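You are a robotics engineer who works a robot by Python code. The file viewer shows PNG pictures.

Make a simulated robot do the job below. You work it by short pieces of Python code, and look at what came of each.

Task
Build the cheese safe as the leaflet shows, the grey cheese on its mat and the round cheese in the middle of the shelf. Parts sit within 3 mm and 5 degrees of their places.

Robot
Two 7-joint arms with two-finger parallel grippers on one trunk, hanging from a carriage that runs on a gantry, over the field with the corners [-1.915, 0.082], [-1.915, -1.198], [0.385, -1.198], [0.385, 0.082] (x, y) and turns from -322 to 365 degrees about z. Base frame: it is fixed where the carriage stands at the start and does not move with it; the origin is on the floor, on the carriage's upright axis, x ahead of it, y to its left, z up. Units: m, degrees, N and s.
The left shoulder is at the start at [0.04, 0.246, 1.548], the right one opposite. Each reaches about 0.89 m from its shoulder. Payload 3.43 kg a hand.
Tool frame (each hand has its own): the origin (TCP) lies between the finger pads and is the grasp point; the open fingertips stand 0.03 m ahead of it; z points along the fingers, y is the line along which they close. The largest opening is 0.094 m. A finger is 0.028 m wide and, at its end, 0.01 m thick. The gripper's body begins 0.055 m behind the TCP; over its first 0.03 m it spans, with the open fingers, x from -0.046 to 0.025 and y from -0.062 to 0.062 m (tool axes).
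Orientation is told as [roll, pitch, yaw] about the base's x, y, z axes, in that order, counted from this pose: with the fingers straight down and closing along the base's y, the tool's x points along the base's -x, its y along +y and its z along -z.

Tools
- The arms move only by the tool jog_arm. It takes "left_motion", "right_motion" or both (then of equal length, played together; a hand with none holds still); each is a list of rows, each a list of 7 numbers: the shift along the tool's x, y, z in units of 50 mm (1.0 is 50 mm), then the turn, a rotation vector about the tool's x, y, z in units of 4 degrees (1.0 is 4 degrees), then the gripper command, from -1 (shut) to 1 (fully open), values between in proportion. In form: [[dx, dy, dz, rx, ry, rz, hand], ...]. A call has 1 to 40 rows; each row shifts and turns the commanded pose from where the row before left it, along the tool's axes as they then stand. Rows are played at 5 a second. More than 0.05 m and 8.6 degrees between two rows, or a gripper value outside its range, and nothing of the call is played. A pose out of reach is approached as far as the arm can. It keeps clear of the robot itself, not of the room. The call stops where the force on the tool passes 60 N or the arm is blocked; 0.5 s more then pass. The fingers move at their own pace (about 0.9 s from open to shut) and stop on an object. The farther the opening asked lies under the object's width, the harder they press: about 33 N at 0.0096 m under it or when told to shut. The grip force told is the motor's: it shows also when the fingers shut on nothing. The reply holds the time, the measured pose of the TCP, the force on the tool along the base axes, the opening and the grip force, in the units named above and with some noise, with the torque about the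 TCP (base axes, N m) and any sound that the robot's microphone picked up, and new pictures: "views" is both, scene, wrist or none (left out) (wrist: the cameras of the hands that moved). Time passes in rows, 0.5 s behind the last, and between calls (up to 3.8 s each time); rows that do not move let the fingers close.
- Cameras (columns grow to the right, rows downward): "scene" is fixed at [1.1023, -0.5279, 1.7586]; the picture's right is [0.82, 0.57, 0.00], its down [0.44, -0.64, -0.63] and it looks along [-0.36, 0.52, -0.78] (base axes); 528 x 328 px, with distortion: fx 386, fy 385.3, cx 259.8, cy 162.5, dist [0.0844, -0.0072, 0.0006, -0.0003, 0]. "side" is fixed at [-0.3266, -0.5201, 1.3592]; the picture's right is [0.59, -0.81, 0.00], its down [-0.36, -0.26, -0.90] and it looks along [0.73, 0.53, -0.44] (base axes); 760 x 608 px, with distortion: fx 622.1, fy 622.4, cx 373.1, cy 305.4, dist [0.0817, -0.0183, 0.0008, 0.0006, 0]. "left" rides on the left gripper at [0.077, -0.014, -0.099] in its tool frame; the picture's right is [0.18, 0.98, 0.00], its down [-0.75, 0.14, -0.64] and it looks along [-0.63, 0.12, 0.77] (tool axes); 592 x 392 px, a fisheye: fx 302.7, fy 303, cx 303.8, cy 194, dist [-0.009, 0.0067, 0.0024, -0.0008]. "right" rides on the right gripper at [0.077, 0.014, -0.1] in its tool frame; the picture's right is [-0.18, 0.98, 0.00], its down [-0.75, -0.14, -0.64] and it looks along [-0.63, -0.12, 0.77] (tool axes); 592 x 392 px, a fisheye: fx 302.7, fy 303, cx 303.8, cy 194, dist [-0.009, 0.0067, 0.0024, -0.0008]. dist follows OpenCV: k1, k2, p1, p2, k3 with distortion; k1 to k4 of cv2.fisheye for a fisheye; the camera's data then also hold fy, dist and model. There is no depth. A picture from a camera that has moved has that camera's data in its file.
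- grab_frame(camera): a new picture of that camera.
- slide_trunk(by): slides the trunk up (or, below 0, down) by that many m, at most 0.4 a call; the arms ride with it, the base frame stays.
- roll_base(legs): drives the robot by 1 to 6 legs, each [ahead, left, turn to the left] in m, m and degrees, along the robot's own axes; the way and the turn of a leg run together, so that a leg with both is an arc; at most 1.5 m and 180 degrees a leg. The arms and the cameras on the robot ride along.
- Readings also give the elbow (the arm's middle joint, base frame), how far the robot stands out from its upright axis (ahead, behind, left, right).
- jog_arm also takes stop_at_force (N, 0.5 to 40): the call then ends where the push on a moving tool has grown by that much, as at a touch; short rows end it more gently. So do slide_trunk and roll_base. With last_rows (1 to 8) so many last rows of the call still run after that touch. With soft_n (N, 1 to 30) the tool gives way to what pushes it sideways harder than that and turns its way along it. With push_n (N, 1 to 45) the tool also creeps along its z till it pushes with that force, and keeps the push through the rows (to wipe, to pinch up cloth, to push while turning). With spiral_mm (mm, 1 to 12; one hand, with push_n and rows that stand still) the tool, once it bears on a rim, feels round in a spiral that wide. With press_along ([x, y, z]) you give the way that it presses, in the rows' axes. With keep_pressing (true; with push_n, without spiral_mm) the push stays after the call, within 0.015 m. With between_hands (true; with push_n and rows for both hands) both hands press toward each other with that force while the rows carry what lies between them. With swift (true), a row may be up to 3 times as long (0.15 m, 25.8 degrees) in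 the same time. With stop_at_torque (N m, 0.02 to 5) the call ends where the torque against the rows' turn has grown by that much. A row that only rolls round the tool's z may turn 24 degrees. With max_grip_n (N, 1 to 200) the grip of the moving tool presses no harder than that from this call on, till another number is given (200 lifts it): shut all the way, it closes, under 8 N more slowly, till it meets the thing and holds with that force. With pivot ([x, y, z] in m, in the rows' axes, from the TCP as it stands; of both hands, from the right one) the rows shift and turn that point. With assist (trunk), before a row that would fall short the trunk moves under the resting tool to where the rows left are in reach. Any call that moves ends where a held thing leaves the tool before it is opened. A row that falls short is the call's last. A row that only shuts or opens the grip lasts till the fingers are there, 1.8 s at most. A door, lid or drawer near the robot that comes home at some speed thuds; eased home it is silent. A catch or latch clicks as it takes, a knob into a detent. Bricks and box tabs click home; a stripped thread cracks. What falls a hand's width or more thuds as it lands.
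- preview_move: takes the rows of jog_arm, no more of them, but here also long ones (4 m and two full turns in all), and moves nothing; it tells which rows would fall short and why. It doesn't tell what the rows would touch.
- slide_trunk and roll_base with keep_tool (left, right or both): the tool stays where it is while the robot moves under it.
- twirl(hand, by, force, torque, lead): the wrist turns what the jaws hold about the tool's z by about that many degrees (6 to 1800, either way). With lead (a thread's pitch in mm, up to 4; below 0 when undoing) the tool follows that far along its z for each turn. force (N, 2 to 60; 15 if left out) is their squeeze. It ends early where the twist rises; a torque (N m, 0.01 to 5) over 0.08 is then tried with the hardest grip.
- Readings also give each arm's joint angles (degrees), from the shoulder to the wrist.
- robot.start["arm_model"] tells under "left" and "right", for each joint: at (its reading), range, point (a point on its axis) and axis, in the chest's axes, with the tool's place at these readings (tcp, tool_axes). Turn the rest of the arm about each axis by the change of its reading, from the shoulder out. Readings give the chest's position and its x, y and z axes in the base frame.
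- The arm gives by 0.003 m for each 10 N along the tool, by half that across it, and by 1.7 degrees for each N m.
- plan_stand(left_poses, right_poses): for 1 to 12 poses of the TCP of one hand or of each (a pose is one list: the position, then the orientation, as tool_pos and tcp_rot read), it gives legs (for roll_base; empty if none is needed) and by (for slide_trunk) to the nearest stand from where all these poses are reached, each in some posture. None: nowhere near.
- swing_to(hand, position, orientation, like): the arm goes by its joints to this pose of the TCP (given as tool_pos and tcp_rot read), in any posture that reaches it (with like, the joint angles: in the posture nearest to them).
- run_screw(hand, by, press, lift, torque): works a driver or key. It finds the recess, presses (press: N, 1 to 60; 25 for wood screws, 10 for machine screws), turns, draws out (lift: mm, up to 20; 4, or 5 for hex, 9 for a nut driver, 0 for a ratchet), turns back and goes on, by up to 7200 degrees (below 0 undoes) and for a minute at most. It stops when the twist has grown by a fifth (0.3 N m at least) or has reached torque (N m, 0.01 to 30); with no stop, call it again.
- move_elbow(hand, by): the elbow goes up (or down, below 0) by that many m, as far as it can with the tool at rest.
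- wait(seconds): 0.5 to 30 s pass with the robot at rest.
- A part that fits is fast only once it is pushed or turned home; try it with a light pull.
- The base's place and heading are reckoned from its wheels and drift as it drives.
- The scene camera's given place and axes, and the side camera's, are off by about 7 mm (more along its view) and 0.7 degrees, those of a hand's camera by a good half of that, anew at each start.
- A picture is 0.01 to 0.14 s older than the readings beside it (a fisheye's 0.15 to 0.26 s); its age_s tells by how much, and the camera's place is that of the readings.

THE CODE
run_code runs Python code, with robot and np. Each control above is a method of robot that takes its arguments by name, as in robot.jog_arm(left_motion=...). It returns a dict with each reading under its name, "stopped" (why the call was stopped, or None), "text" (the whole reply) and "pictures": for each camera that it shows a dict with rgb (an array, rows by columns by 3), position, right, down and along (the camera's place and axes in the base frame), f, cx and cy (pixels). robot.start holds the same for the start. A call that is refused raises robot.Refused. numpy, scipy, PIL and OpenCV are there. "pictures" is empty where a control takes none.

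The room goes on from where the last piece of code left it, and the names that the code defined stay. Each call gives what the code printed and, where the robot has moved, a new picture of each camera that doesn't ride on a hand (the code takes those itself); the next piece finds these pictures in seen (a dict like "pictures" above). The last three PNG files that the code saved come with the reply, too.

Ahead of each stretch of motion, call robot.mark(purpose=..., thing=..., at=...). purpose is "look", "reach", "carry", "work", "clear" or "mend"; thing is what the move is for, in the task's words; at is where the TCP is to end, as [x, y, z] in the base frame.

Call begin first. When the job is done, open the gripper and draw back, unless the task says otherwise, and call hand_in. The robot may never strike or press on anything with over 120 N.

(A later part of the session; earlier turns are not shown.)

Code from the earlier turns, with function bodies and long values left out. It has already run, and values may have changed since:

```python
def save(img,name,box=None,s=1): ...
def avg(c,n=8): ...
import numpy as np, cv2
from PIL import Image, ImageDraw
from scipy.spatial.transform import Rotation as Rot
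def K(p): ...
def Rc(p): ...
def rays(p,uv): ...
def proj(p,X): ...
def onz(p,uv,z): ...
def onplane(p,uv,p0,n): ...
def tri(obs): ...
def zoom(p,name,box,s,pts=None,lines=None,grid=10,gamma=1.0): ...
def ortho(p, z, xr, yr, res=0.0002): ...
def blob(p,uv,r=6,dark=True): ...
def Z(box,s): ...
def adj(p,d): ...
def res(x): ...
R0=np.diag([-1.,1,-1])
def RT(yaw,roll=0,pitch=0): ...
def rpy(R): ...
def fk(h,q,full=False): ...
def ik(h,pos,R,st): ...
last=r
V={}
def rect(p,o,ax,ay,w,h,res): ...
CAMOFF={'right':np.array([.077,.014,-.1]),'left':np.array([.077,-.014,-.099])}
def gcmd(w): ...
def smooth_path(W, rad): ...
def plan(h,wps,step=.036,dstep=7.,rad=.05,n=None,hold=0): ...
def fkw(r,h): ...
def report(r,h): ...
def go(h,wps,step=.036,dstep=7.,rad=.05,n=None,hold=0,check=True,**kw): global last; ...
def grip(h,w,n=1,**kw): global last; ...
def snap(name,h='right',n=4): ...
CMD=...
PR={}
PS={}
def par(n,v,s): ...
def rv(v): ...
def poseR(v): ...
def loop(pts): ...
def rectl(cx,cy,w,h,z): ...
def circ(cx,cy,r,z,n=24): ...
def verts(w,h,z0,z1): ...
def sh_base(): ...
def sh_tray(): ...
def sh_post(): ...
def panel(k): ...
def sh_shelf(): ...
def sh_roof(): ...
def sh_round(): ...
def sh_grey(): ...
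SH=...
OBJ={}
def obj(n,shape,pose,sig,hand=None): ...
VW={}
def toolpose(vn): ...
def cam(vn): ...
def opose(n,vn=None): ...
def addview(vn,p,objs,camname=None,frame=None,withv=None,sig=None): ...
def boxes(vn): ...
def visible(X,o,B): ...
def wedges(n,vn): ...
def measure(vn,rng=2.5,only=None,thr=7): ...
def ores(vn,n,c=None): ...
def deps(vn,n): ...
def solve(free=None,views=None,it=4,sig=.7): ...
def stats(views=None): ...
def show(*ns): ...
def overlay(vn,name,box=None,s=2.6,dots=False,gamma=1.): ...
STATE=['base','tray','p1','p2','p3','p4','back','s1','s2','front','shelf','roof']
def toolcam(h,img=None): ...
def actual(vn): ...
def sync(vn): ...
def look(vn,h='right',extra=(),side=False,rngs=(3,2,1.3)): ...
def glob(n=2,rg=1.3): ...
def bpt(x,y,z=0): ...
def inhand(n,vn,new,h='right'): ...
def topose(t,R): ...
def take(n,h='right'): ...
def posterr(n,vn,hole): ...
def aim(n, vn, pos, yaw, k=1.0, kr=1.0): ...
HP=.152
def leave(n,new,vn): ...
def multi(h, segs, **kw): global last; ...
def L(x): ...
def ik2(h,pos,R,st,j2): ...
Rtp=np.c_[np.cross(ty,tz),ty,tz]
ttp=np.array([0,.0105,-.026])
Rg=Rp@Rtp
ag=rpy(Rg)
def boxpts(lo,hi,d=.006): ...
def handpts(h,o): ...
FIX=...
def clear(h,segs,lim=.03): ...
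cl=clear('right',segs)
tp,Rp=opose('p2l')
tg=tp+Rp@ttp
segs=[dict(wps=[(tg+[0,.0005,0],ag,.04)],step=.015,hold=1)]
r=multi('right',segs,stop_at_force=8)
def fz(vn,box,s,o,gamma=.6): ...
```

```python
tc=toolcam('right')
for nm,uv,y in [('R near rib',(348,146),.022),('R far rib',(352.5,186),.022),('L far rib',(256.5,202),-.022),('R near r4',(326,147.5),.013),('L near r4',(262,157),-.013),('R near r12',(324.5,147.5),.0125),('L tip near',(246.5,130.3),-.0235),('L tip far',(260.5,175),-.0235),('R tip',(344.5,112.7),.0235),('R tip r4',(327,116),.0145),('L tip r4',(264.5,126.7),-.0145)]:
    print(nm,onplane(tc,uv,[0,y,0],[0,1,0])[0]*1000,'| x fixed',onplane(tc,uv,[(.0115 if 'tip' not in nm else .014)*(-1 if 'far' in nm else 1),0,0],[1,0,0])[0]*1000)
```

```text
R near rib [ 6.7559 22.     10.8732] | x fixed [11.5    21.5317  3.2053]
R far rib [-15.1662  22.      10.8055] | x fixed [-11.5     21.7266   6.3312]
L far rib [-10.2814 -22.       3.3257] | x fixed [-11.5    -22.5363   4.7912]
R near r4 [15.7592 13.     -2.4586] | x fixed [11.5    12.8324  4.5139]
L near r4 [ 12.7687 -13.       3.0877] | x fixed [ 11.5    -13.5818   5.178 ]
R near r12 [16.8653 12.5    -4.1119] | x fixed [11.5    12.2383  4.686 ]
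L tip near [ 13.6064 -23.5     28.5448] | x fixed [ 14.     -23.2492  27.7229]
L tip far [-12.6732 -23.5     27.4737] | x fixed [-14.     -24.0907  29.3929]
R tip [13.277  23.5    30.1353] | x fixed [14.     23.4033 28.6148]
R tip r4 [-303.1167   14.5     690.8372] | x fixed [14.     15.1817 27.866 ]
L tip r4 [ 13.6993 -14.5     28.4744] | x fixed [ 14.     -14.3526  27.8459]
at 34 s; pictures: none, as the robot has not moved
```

```python
ttp=np.array([0,.0273,-.017]); ta,_=actual('r12'); print('now in post frame',Rp.T@(ta-tp))
c=CMD['right']['p'].copy(); tg=c+Rp@((ttp-Rp.T@(ta-tp))*[0,1,1]); print(tg)
robot.mark(purpose='mend',thing='fallen second post',at=L(tg))
segs=[dict(wps=[(c,None,.036)],n=1),dict(wps=[(tg,None)],n=3,hold=1),dict(wps=[(tg,None,0)],n=1,hold=1)]
multi('right',segs)
look('r13',extra=[]); overlay('r13','a.png',(150,0,450,270),5,gamma=.7); print(Rp.T@(actual('r13')[0]-tp))
```

```text
now in post frame [-0.001   0.0099 -0.0258]
[ 0.6067 -0.044   0.8462]
t 36.1 stop: None | cmd [ 0.6067 -0.044   0.8462] [ -0.6711  39.9147 185.5489] | d(mm) [ 0.6 -0.3  0.2] [-0.3, 39.8, -174.4] F [1.0, 0.5, 0.5] T [0.0, 0.02, 0.04] open 0.0227 33.1
   q [15.9, 19.0, -69.4, 63.0, -16.4, -85.8, -16.4] chest z 1.5477 ['left_mean force: [0.06, -0.22, 0.03]', 'right_mean force: [0.31, 0.1, 0.39]', "right joints allow a turn about the tool's z of: [290.0, -240.0]"]
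r13 cam-cmd [ 1.2 -1.5 -0.7] read-cmd [ 0.6 -0.3  0.2] fk-cmd [-0.  -0.7  0.2] rpy [  -0.32   39.86 -174.27]
r13 219 med 0.31 | 
actual [ 0.6068 -0.0448  0.8462] [  -0.3    39.88 -174.21] minus cmd [ 0.1 -0.8 -0.1] dv [-0.5  0.   0.1] [-0.01 -0.01  0.05]
[ 0.0003  0.028  -0.0172]
at 36 s; pictures: scene, side, a.png
```

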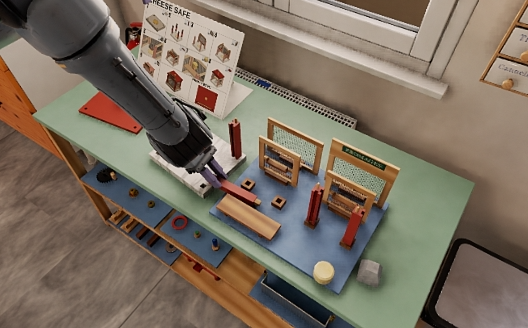

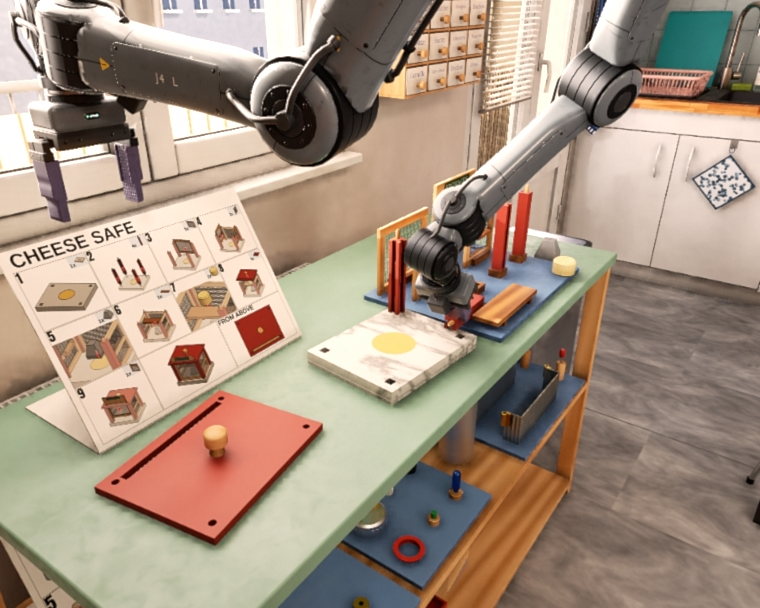

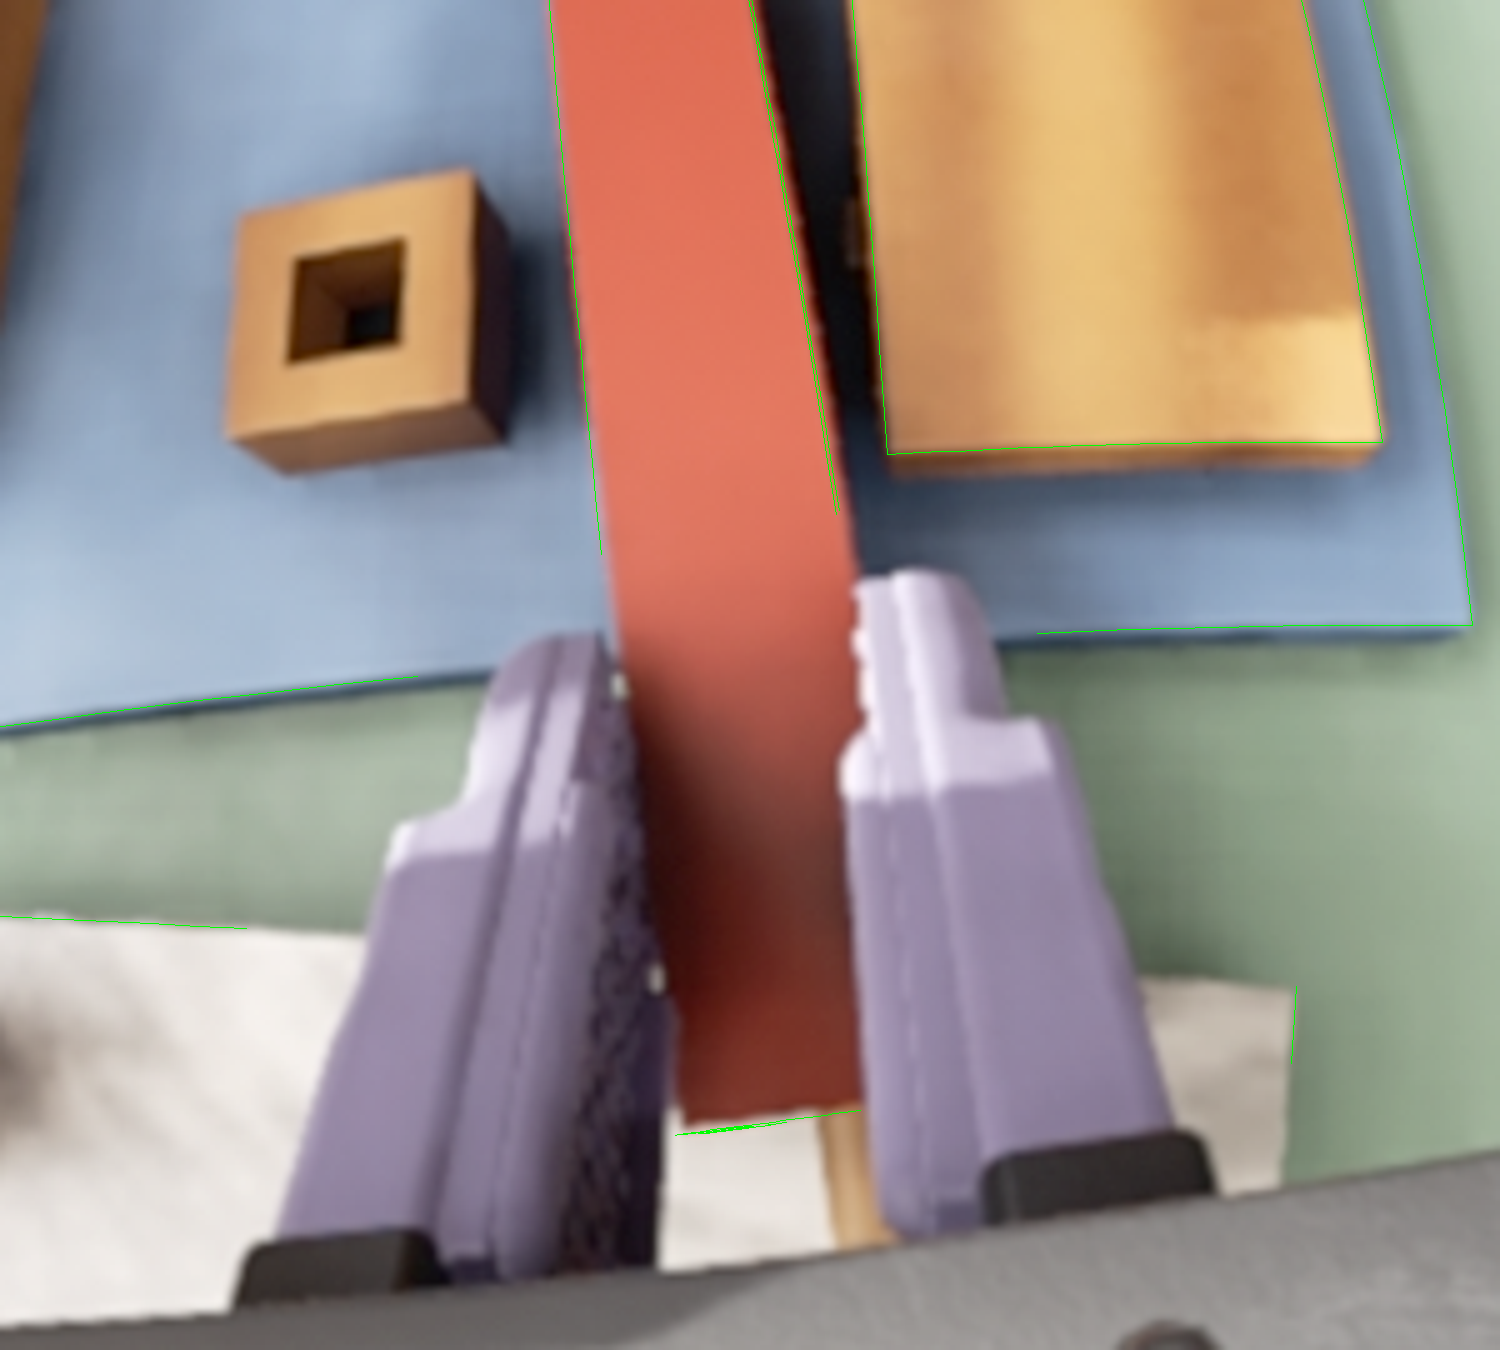

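```python
def take(n,vn,h='right',sig=[.002,.001,.002,.7,1.5,1.5]):
    t,R=toolpose(vn); Rh=R@R0.T; v=topose(Rh.T@(PR[n][:3]-t),Rh.T@poseR(PR[n]))
    obj(n+'h',OBJ[n][0],v,sig,h); STATE.remove(n); STATE.append(n+'h'); print('in hand',v)
take('p2l','r13',sig=[.001,.001,.001,1,1,1])
for v in('r12','r13'): VW[v]['obs'].pop('p2l',None); VW[v]['objs'].remove('p2l')
VW['r13']['objs'].append('p2lh')
c=CMD['right']['p'].copy()
hSW=bpt(-.1,-.075); by=PR['base'][5]
t,a=aim('p2lh',None,hSW+[0,0,HP],by+180); print(t,a)
robot.mark(purpose='mend',thing='fallen second post',at=L(t))
multi('right',[dict(wps=[(c+[-.004,0,.05],None)],step=.018)])
look('r14',extra=[],side=False); overlay('r14','a.png',(150,0,450,270),5,gamma=.7)
```

```text
in hand [ 0.0321 -0.0006 -0.0071 -0.0269 44.0901 89.3096]
[ 0.3754 -0.0841  0.9407] [  0.0338 -44.0901  85.3424]
t 37.6 stop: None | cmd [ 0.6027 -0.044   0.8962] [ -0.6711  39.9147 185.5489] | d(mm) [0.  0.1 0.7] [-0.3, 39.8, -174.4] F [0.1, 0.5, 0.0] T [-0.03, 0.04, -0.02] open 0.0227 32.7
   q [12.6, 23.3, -63.4, 76.5, -19.2, -94.5, -17.8] chest z 1.5477 ["right joints allow a turn about the tool's z of: [280.0, -210.0]"]
r14 cam-cmd [-0.  -0.5 -1.7] read-cmd [0.  0.1 0.7] fk-cmd [ 0.1 -0.6 -1.4] rpy [  -0.21   39.78 -174.1 ]
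r14 270 med 0.35 | 
actual [ 0.6018 -0.0446  0.8952] [  -0.28   39.72 -174.2 ] minus cmd [-0.9 -0.6 -1. ] dv [-0.9 -0.3 -0.2] [ 0.05  0.06 -0.05]
at 38 s; pictures: scene, side, a.png
```

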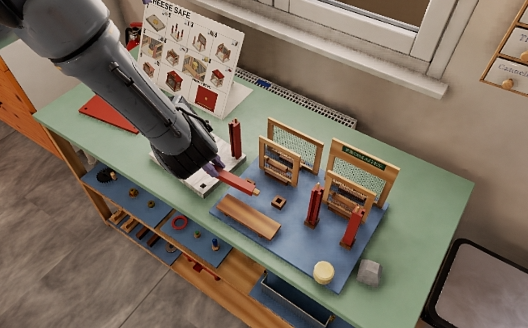

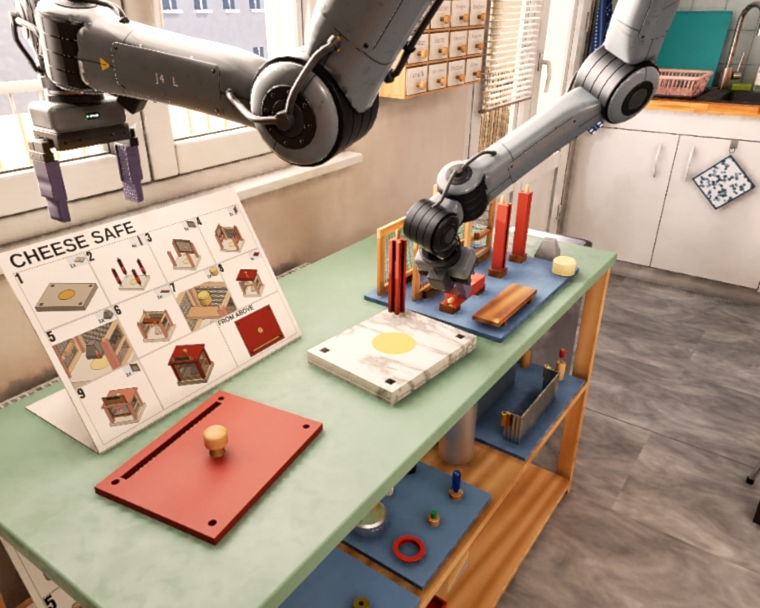

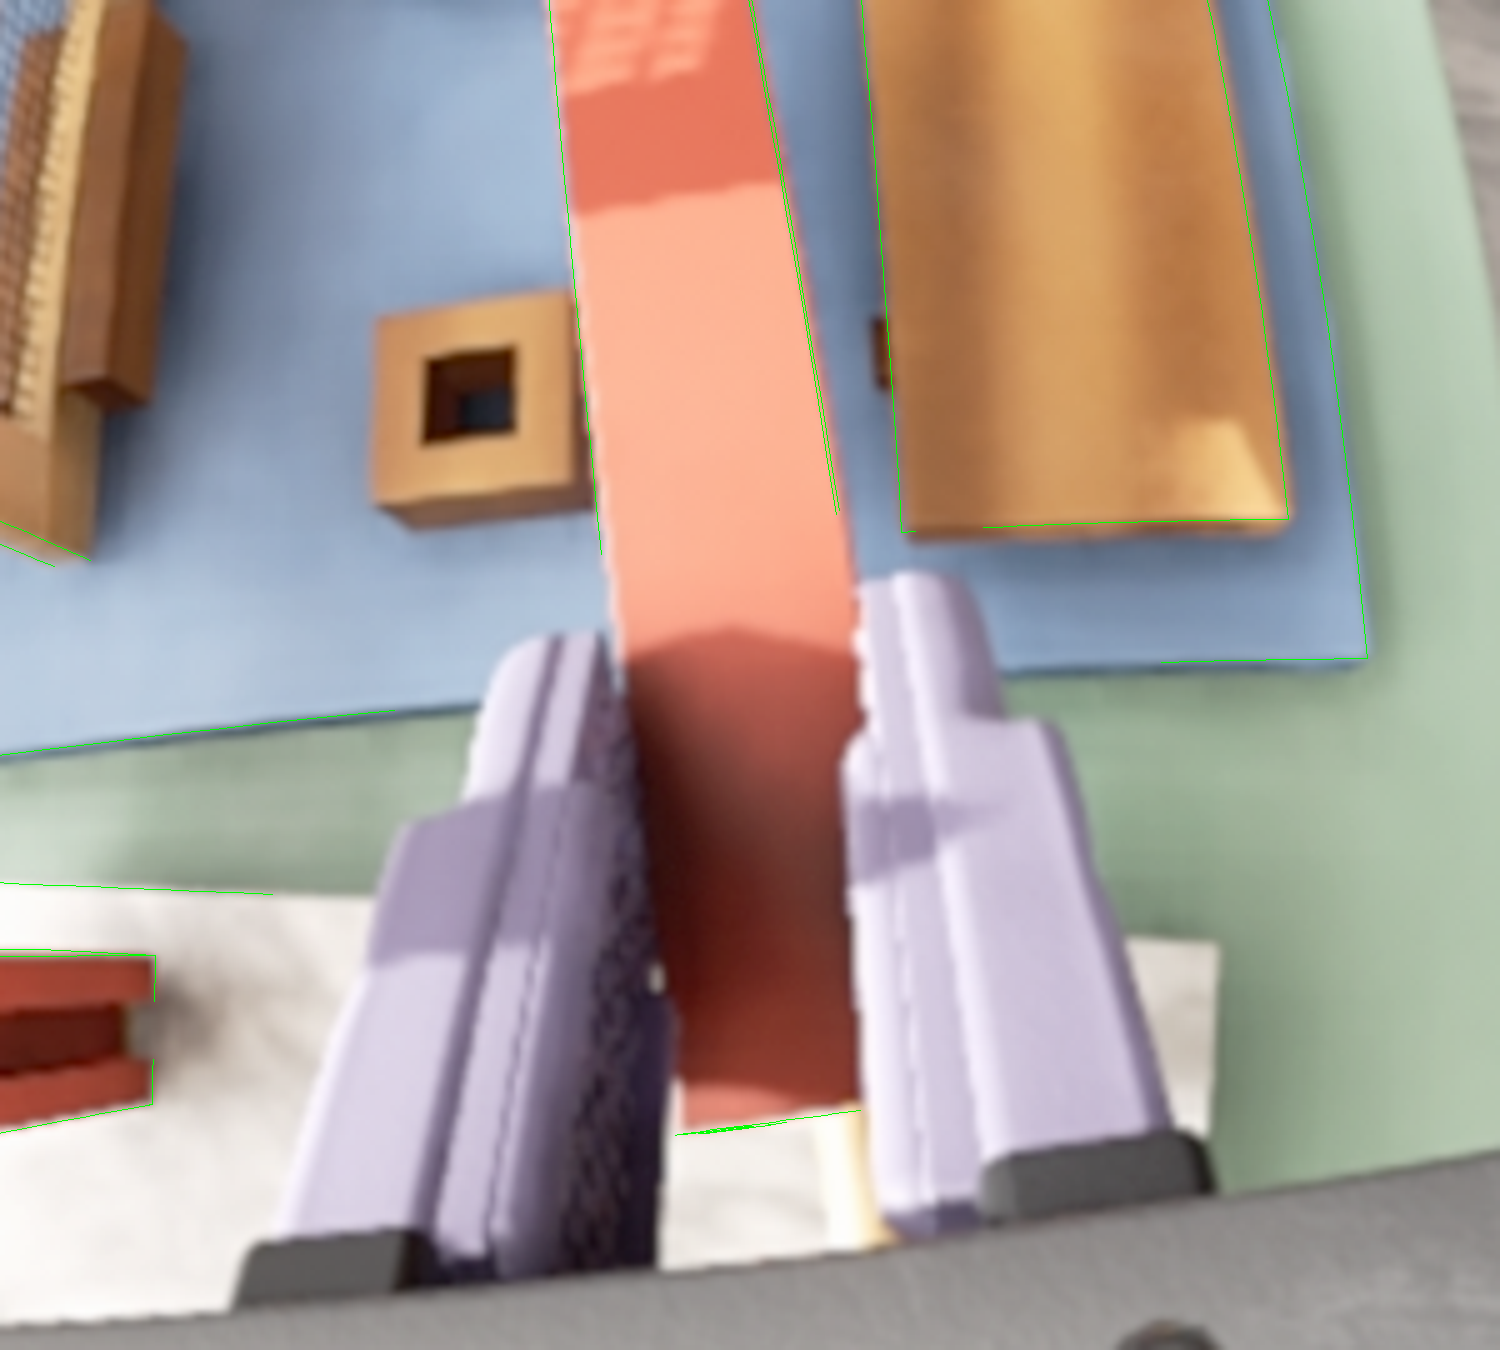

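```python
c=CMD['right']['p'].copy(); a0=CMD['right']['a'].copy()
segs=[dict(wps=[([.50,-.045,.975],a0+(a-a0)*.45),(t+[0,0,.05],a),(t+[0,0,.026],a)],step=.025,dstep=6,rad=.06,hold=4)]
cl=clear('right',segs); assert min(cl.values())>.007
multi('right',segs)
look('r15',extra=['p2lh'],side=True); addview('r15c',avg('scene'),STATE,'scene',withv='r15')
posterr('p2lh','r15',hSW); overlay('r15','a.png',(0,0,592,300),2.7); overlay('r15s','b.png',(345,250,445,400),8); overlay('r15c','c.png',(110,80,250,200),8)
```

```text
rows 28 clearances: 
Traceback (most recent call last):
  File "code36", line 4, in <module>
    cl=clear('right',segs); assert min(cl.values())>.007
                                   ~~~^^^^^^^^^^^^^
ValueError: min() iterable argument is empty
at 38 s; pictures: none, as the robot has not moved
```

```python
def clear(h,segs,lim=.03):
    keep=dict(CMD[h]); out={}
    B=[(n,)+opose(n)+(np.array(lo),np.array(hi)) for n in STATE if not OBJ[n][1] for lo,hi in SH[OBJ[n][0]]()[2]]+[(k,)+v for k,v in FIX.items()]
    held=[]
    for n in STATE:
        if OBJ[n][1]==h:
            bx=SH[OBJ[n][0]]()[2]+([((-.0065,-.0065,-.168),(.0065,.0065,-.15))] if OBJ[n][0]=='post' else [])
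            held=(np.concatenate([boxpts(np.array(a),np.array(b)) for a,b in bx])@poseR(PR[n]).T+PR[n][:3])@R0
    t=keep['p'].copy(); R=RT(keep['a'][2],keep['a'][0],keep['a'][1]); k=0
    try:
      for s in segs:
        rr,E=plan(h,**s); CMD[h]={'p':E[:3].copy(),'a':E[3:6].copy(),'g':float(E[6])}
        for r in rr:
            k+=1; assert np.linalg.norm(r[:3])<=1 and np.linalg.norm(r[3:6])*4<8.6,('row too long',k,r)
            hp=handpts(h,max((r[6]+1)*.047,last[h+'_opening'] if len(held) else 0))
            for f in(.5,1):
                t1=t+R@np.array(r[:3])*.05*f; R1=R@rv(np.radians(np.array(r[3:6])*4*f))
                for nm,Q in(('hand',hp),('held',held)):
                    if not len(Q): continue
                    X=Q@R1.T+t1
                    for n,tb,Rb,lo,hi in B:
                        a=(X-tb)@Rb; d=np.linalg.norm(np.maximum(0,np.maximum(lo-a,a-hi)),axis=1).min()
                        if d<lim and d<out.get((nm,n),(9,))[0]-1e-5: out[nm,n]=(d,k-1+f)
            t,R=t1,R1
    finally: CMD[h]=keep
    print('rows',k,'clearances:',', '.join('%s-%s %.0fmm@%g'%(a,b,d*1000,i) for (a,b),(d,i) in out.items())); return {k:v[0] for k,v in out.items()}
cl=clear('right',segs); assert min(cl.values())>.007
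multi('right',segs)
look('r15',extra=['p2lh'],side=True); addview('r15c',avg('scene'),STATE,'scene',withv='r15')
posterr('p2lh','r15',hSW); overlay('r15','a.png',(0,0,592,300),2.7); overlay('r15s','b.png',(345,250,445,400),8); overlay('r15c','c.png',(110,80,250,200),8)
```

```text
rows 28 clearances: held-shelf2 29mm@6.5, held-base 10mm@24
t 43.3 stop: None | cmd [ 0.3754 -0.0841  0.9667] [  0.0338 -44.0901  85.3424] | d(mm) [ 0.1 -0.1  0.7] [0.2, -43.7, 85.3] F [0.1, -0.2, -0.7] T [0.01, 0.04, -0.02] open 0.0227 32.5
   q [-16.1, 2.7, -62.1, 87.4, 63.6, -29.3, 7.9] chest z 1.5477 ['left_mean force: [-0.22, -0.04, -0.13]', 'right_mean force: [0.06, -0.03, -0.94]', "right joints allow a turn about the tool's z of: [80.0, -200.0]"]
r15 cam-cmd [-0.3 -0.7  0.1] read-cmd [ 0.1 -0.1  0.7] fk-cmd [ 0.1  0.3 -0. ] rpy [  0.16 -43.73  85.3 ]
r15 672 med 0.21 | r15s 511 med 0.11 | 
actual [ 0.3745 -0.0853  0.9668] [  0.19 -43.79  85.28] minus cmd [-0.9 -1.2  0.1] dv [-0.8 -1.1 -0.2] [ 0.06  0.01 -0.  ]
p2lh [ 0.0319  0.0002 -0.0082 -0.2951 44.4386 88.7506] +- [0.0003 0.0002 0.0004 0.1519 0.2634 0.3894]
top-hole [ -1.7  -0.5 177. ] tip-hole [-1.5 -2.4 10.1] tilt [-0.66 -0.08] yaw err -0.61
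at 43 s; pictures: scene, side, a.png, b.png, c.png
```

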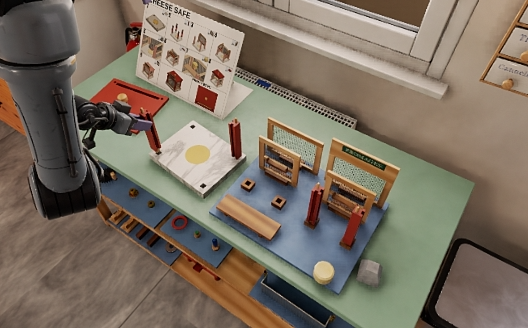

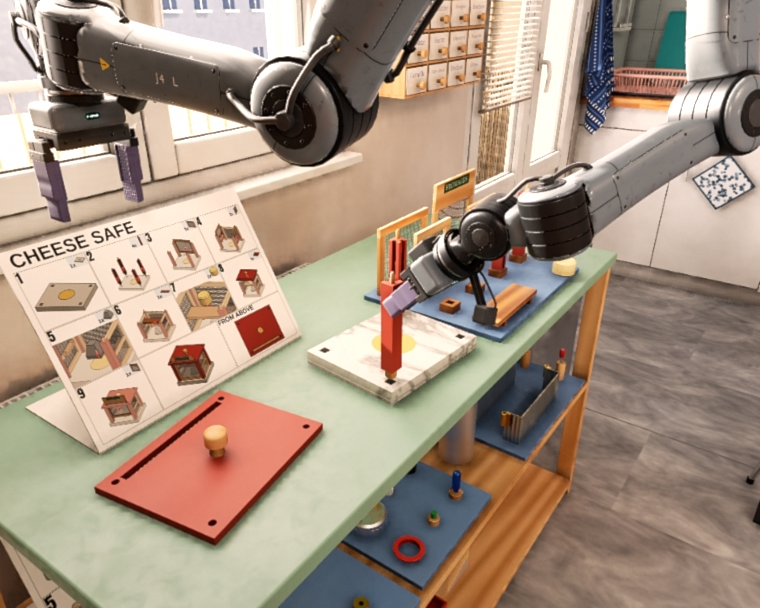

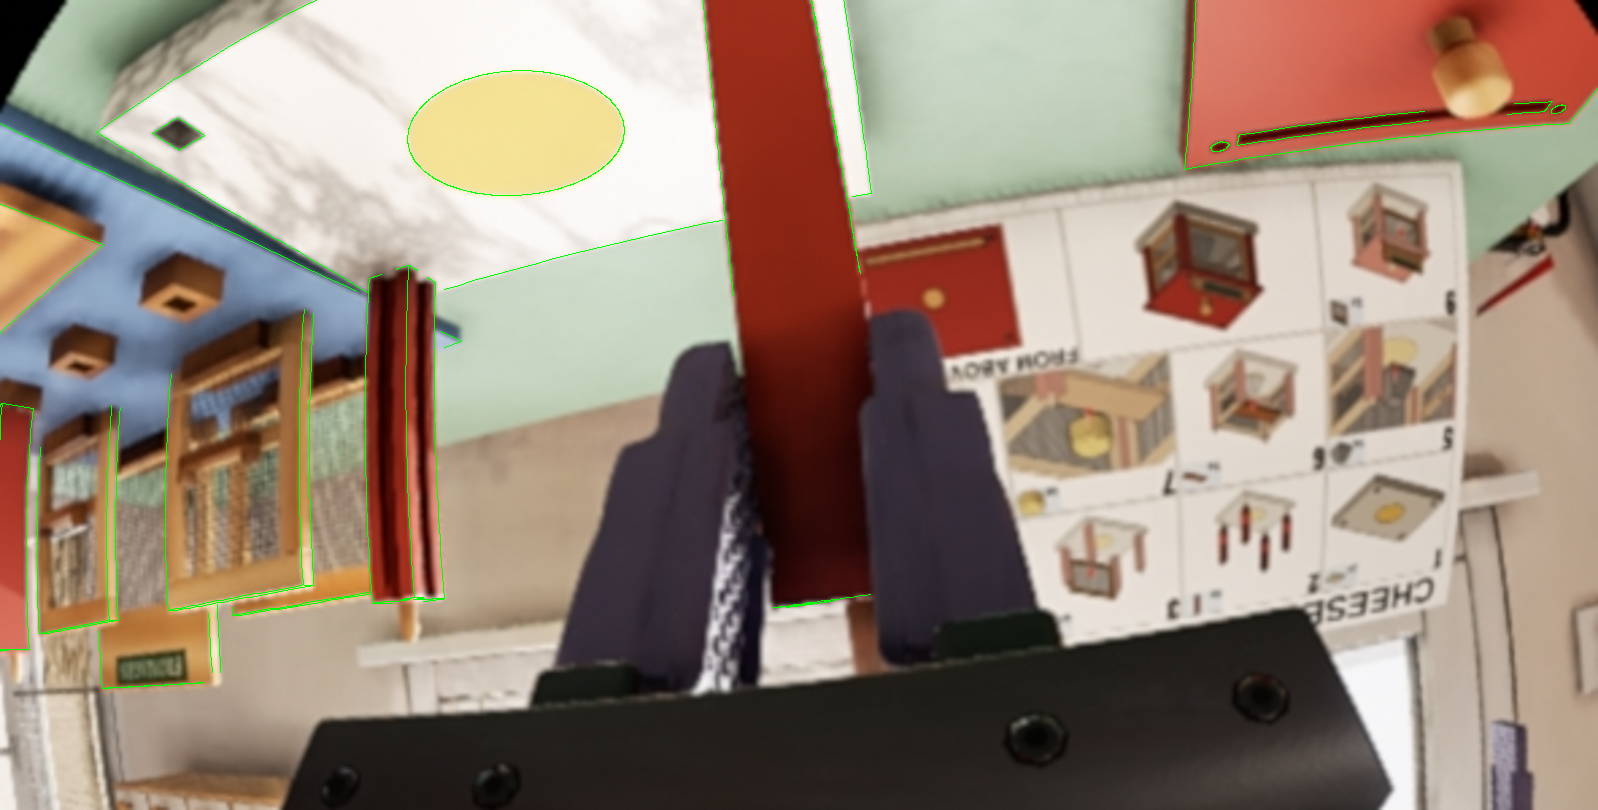

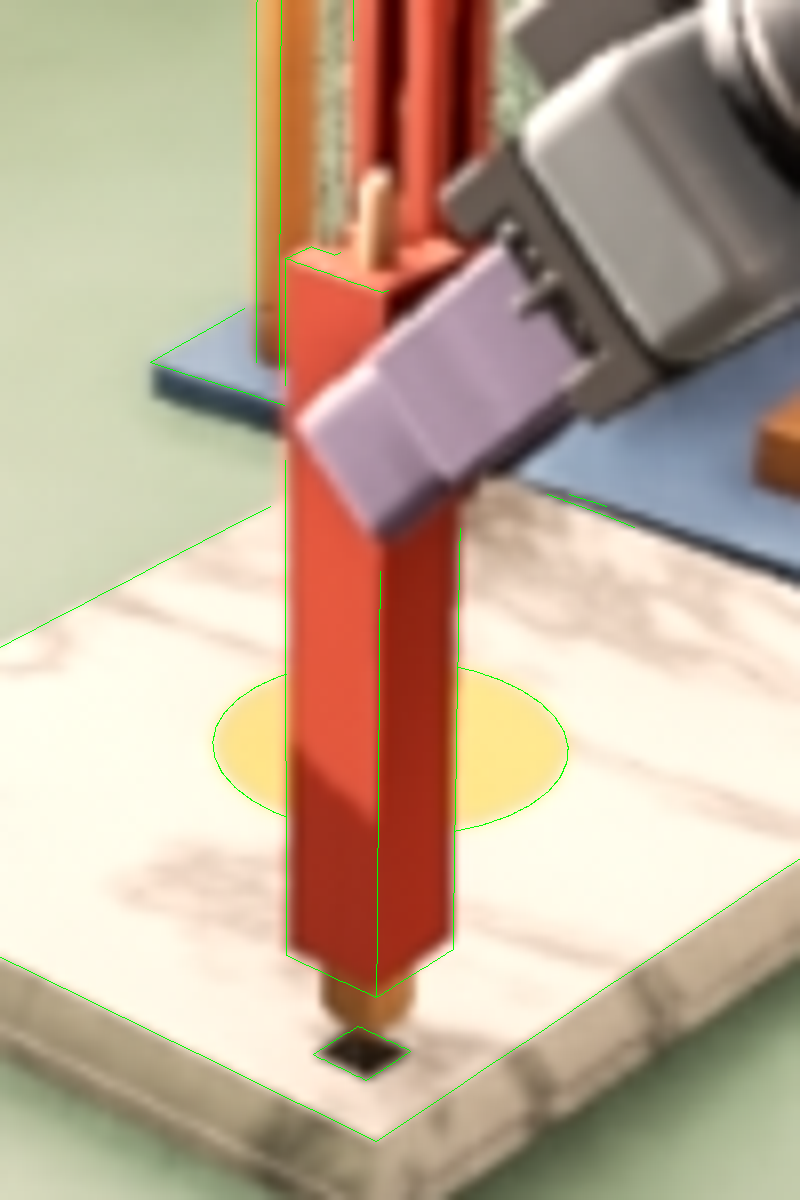

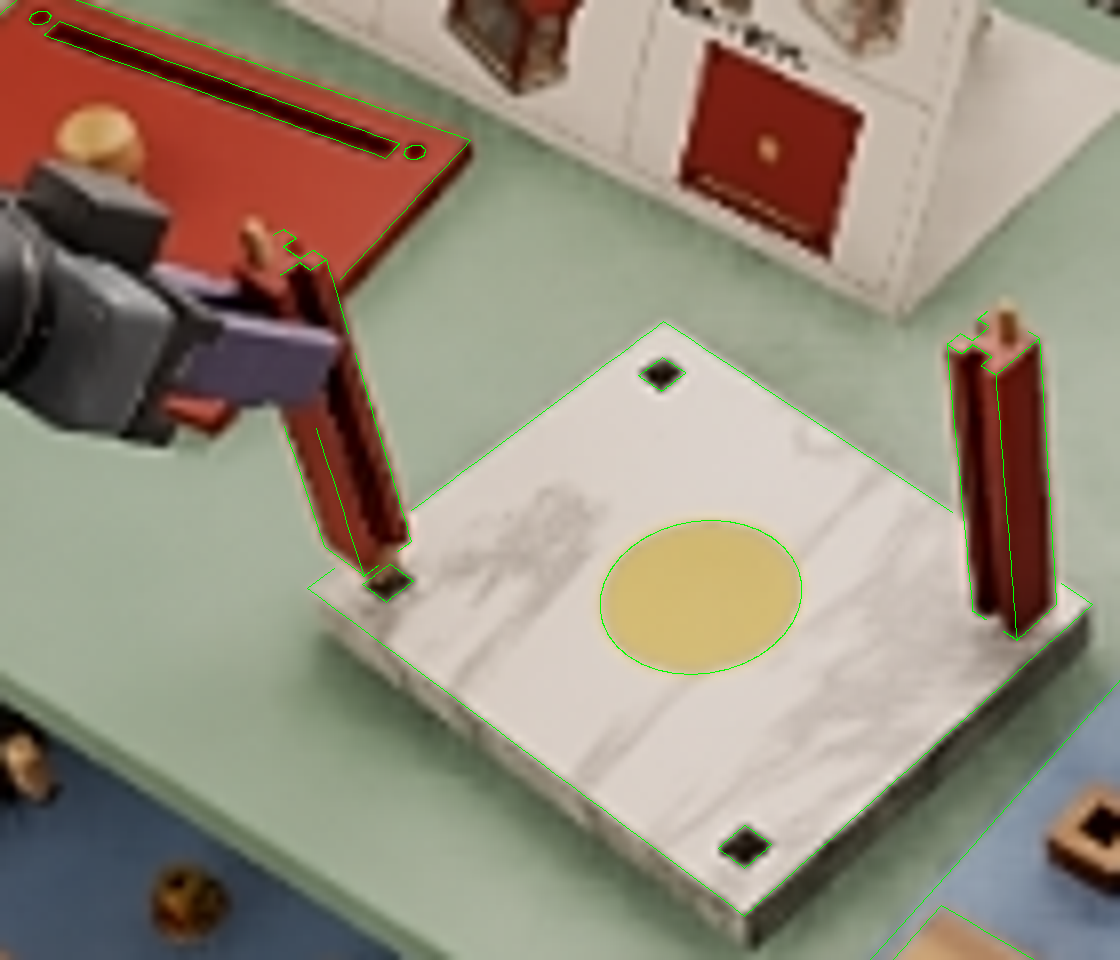

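```python
glob(2,1.4); show('he_right','base','p2lh'); hSW=bpt(-.1,-.075); by=PR['base'][5]; posterr('p2lh','r15',hSW)
t,a=aim('p2lh','r15',hSW+[0,0,HP+.0185],by+180,k=.8,kr=.9); print(t,a)
multi('right',[dict(wps=[(t,a)],n=2,hold=3)])
def look(vn,h='right',extra=(),side=False,scene=False,rngs=(3,2,1.3)):
    p=snap(vn,h); addview(vn,p,STATE); vs=[vn]
    if side: addview(vn+'s',avg('side',6),STATE,'side',withv=vn); vs.append(vn+'s')
    if scene: addview(vn+'c',avg('scene',6),STATE,'scene',withv=vn); vs.append(vn+'c')
    old=[v for v in VW if v not in vs and any(e in VW[v]['obs'] for e in extra)]
    for rg in rngs:
        for v in vs: measure(v,rg)
        solve(['v_'+vn]+list(extra),vs+old)
    stats(vs); t,a=actual(vn); print('actual',t,np.round(a,2),'minus cmd',np.round((t-CMD[h]['p'])*1000,1),np.round((a-CMD[h]['a']+180)%360-180,2),'dv',np.round(PR['v_'+vn][:3]*1000,1),np.round(PR['v_'+vn][3:],2)); show(*extra)
look('r16',extra=['p2lh'],side=True,scene=True); posterr('p2lh','r16',hSW); overlay('r16s','b.png',(365,350,415,400),16)
```

```text
scene0 723 med 0.11 | side0 1006 med 0.14 | l0 368 med 0.16 | r0 343 med 0.17 | r2 746 med 0.18 | r1 188 med 0.22 | scene2 695 med 0.12 | side2 998 med 0.14 | r3 601 med 0.21 | r4 506 med 0.15 | r4s 950 med 0.13 | r5 448 med 0.14 | r5s 930 med 0.13 | r6 452 med 0.14 | r6s 940 med 0.13 | r7 414 med 0.15 | r7s 878 med 0.12 | r8 416 med 0.14 | r9 421 med 0.26 | r9s 888 med 0.13 | r10 565 med 0.17 | r10s 876 med 0.12 | r10c 829 med 0.11 | r11 264 med 0.19 | r12 143 med 0.21 | r13 234 med 0.21 | r14 274 med 0.22 | r15 674 med 0.22 | r15s 513 med 0.11 | r15c 814 med 0.1 | 
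he_right [-0.0025  0.0014  0.001  -0.1283 -0.0835 -0.05  ] +- [0.0002 0.0002 0.0004 0.0234 0.0332 0.051 ]
base [ 0.485   0.0095  0.8066  0.      0.     -5.3978] +- [0.0002 0.0003 0.0004 0.     0.     0.0559]
p2lh [ 0.0323  0.0002 -0.0077 -0.25   44.4851 88.8985] +- [0.0003 0.0002 0.0004 0.115  0.2001 0.2745]
top-hole [ -1.5  -0.3 177.1] tip-hole [-1.3 -2.3 10.1] tilt [-0.71 -0.06] yaw err -0.38
[ 0.3769 -0.0837  0.9598] [  0.2144 -44.7608  85.599 ]
t 44.4 stop: None | cmd [ 0.3769 -0.0837  0.9598] [  0.2144 -44.7608  85.599 ] | d(mm) [0.7 0.1 0.4] [0.6, -44.9, 85.1] F [-0.4, 0.2, -1.0] T [-0.01, -0.05, -0.02] open 0.0227 32.7
   q [-16.0, 2.9, -62.0, 85.8, 62.7, -27.6, 9.9] chest z 1.5477 ['left_mean force: [0.19, 0.09, -0.06]', 'right_mean force: [0.3, 0.25, -0.51]', "right joints allow a turn about the tool's z of: [80.0, -360.0]"]
r16 cam-cmd [-0.7  0.9  0.3] read-cmd [0.7 0.1 0.4] fk-cmd [0.9 0.5 0.3] rpy [  0.44 -44.76  85.17]
r16 660 med 0.21 | r16s 515 med 0.12 | r16c 809 med 0.1 | 
actual [ 0.3766 -0.084   0.9603] [  0.43 -44.85  85.19] minus cmd [-0.4 -0.3  0.5] [ 0.22 -0.08 -0.41] dv [-0.6 -0.8  0.2] [ 0.09 -0.01  0.02]
p2lh [ 0.0322  0.0002 -0.0078 -0.2666 44.4309 88.8507] +- [0.0002 0.0001 0.0002 0.088  0.161  0.2273]
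top-hole [  0.3   0.1 171. ] tip-hole [0.2 1.3 4. ] tilt [0.42 0.03] yaw err -0.36
at 44 s; pictures: scene, side, b.png
```

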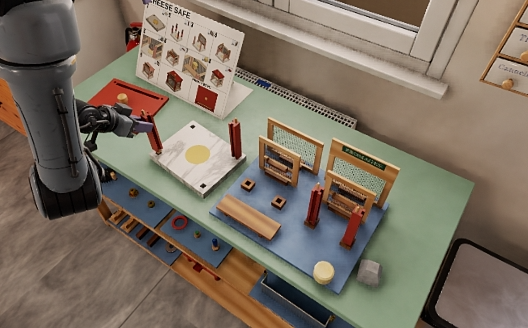

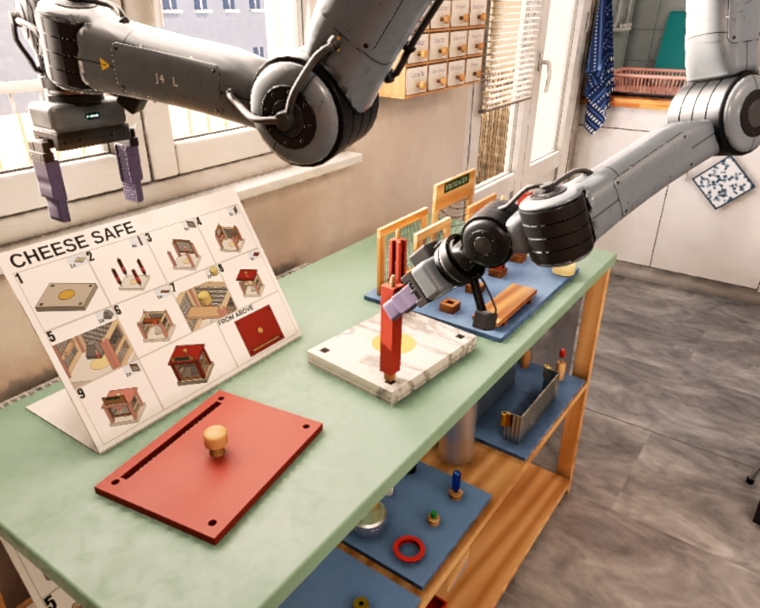

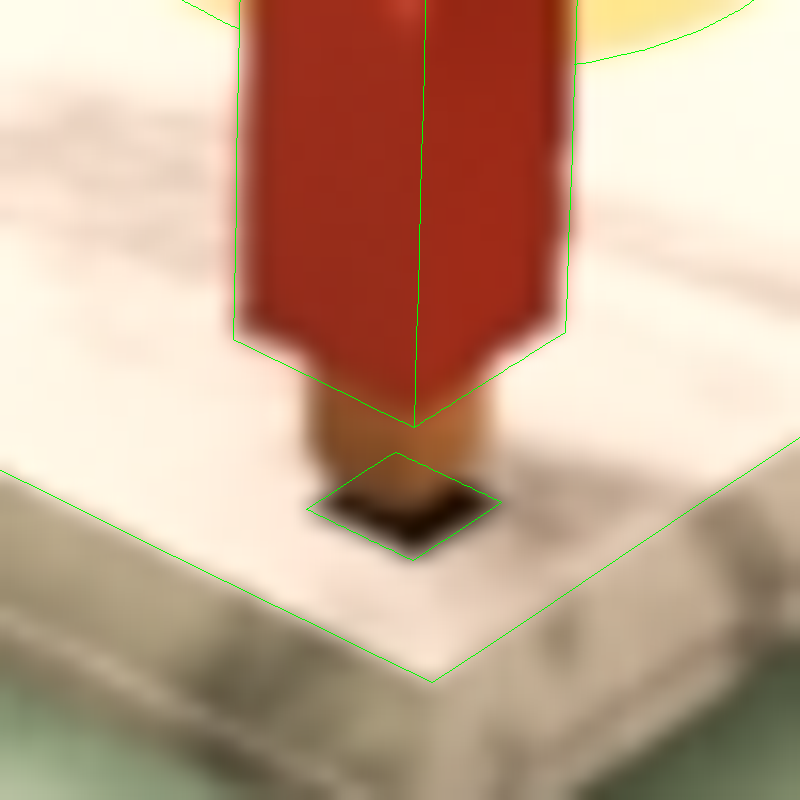

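```python
c=CMD['right']['p'].copy(); a=CMD['right']['a']+[0,.2,.15]
e=c+[-.0002,-.0001,-.0208]
robot.mark(purpose='work',thing='second post',at=L(e))
r=multi('right',[dict(wps=[(c+[-.0002,-.0001,-.003],a),(e,a)],step=.005,rad=.002,hold=2)],stop_at_force=14)
look('r17',extra=[],side=True); posterr('p2lh','r17',hSW); overlay('r17s','b.png',(345,270,445,400),8)
```

```text
t 45.8 stop: stopped in row 4 (right hand): the force on the tool changed by as much as was asked; the commanded pose now lies on the row's line, as far along as the tool got | cmd [ 0.3767 -0.0838  0.939 ] [  0.2144 -44.5608  85.749 ] | d(mm) [ 0.7 -0.6 18. ] [0.2, -44.7, 85.6] F [0.4, 0.8, -0.5] T [-0.01, -0.01, -0.02] open 0.0227 33.2
   q [-16.0, 2.8, -61.8, 85.1, 62.1, -27.4, 10.1] chest z 1.5476 ["right joints allow a turn about the tool's z of: [80.0, -360.0]", "stopped in row 4 (right hand): the force on the tool changed by as much as was asked; the commanded pose now lies on the row's line, as far along as the tool got"]
r17 cam-cmd [ 0.9  0.6 18.1] read-cmd [ 0.7 -0.6 18. ] fk-cmd [ 0.7 -0.1 17.1] rpy [  0.24 -44.63  85.59]
r17 664 med 0.23 | r17s 525 med 0.13 | 
actual [ 0.3766 -0.0844  0.9564] [  0.12 -44.7   85.65] minus cmd [-0.2 -0.6 17.4] [-0.1  -0.14 -0.09] dv [-0.9 -0.5 -0.3] [ 0.06 -0.09 -0.02]
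top-hole [  0.1  -0.3 167. ] tip-hole [0.6 0.5 0. ] tilt [ 0.26 -0.18] yaw err -0.11
at 46 s; pictures: scene, side, b.png
```

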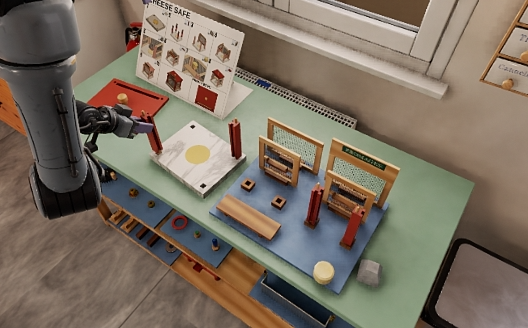

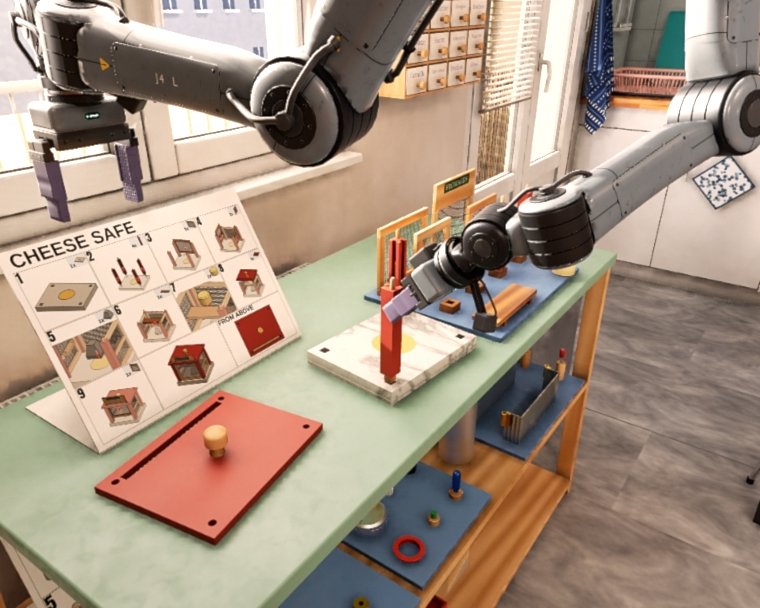

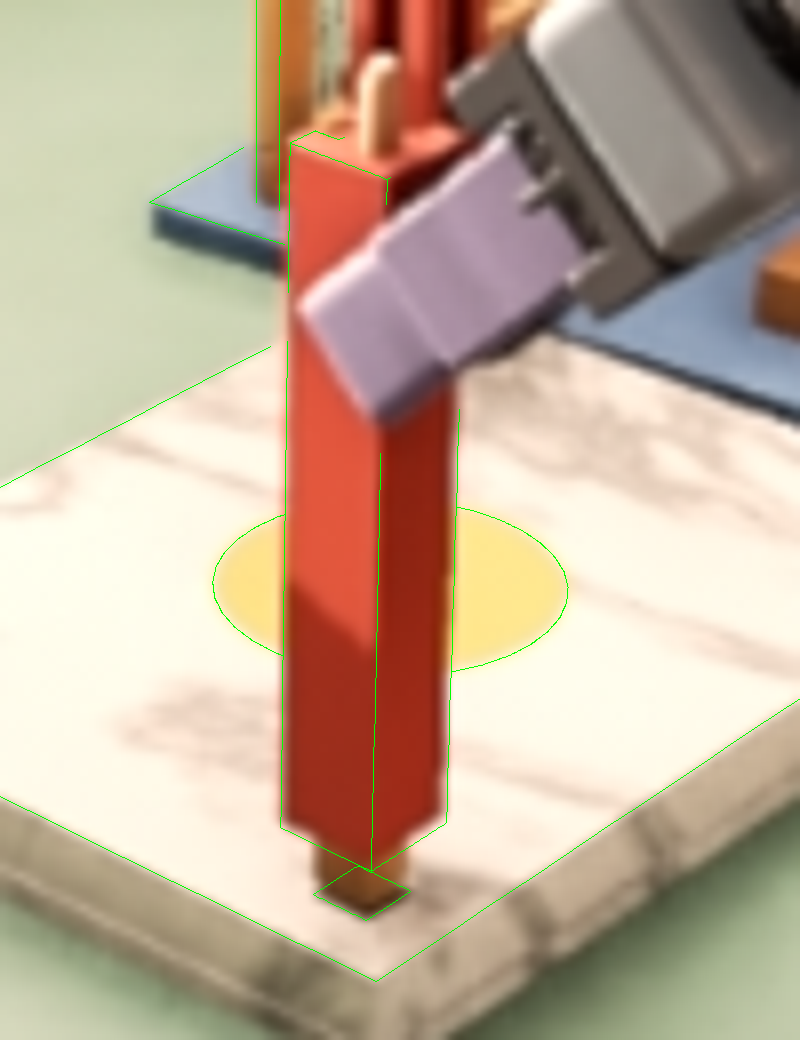

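```python
CMD['right']['p'][2]=.9562
addview('r17c',avg('scene',10),STATE,'scene',withv='r17')
obj('p2t','post',topose(*opose('p2lh','r17')),[.002,.002,.002,1,1,1])
vs=['r17','r17s','r17c']
for v in vs:
    o=VW[v]['objs']; o[o.index('p2lh')]='p2t'; VW[v]['obs'].pop('p2lh',None)
for i in range(2):
    for v in vs: measure(v,1.4)
    solve(['p2t','v_r17'],vs)
posterr('p2t','r17',hSW); show('p2t','d_base')
t,R=opose('p2t'); Ls=[(t+R@a,t+R@b) for a,b in verts(.013,.013,-.167,-.152)+rectl(0,0,.013,.013,-.167)]
bx=(378,366,402,390)
a_=zoom(cam('r17s'),None,bx,20,grid=0); b_=zoom(cam('r16s'),None,bx,20,grid=0); c_=zoom(cam('r10s'),None,bx,20,grid=0)
d_=zoom(cam('r17s'),None,bx,20,grid=0,lines=Ls); e_=zoom(cam('r15s'),None,bx,20,grid=0); f_=zoom(cam('r10s'),None,bx,20,grid=0,lines=Ls[4:])
im=Image.new('RGB',(1440,960)); [im.paste(x,(480*(i%3),480*(i//3))) for i,x in enumerate((a_,b_,c_,d_,e_,f_))]; im.save('a.png')
save(ortho(cam('r10'),.809,(.72,.77),(-.05,-.005),.00006),'b.png')
```

```text
top-hole [  0.2   0.  166.9] tip-hole [ 0.8  0.9 -0.1] tilt [ 0.3  -0.21] yaw err -0.07
p2t [  0.3785  -0.0557   0.9735   0.3011  -0.2143 174.5338] +- [0.0003 0.0004 0.0001 0.2406 0.1453 0.3738]
d_base [0.2002 0.1499 0.014  0.2446 0.1941 0.0397] +- [0.0002 0.0002 0.0001 0.0002 0.0002 0.0001]
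at 46 s; pictures: a.png, b.png
```

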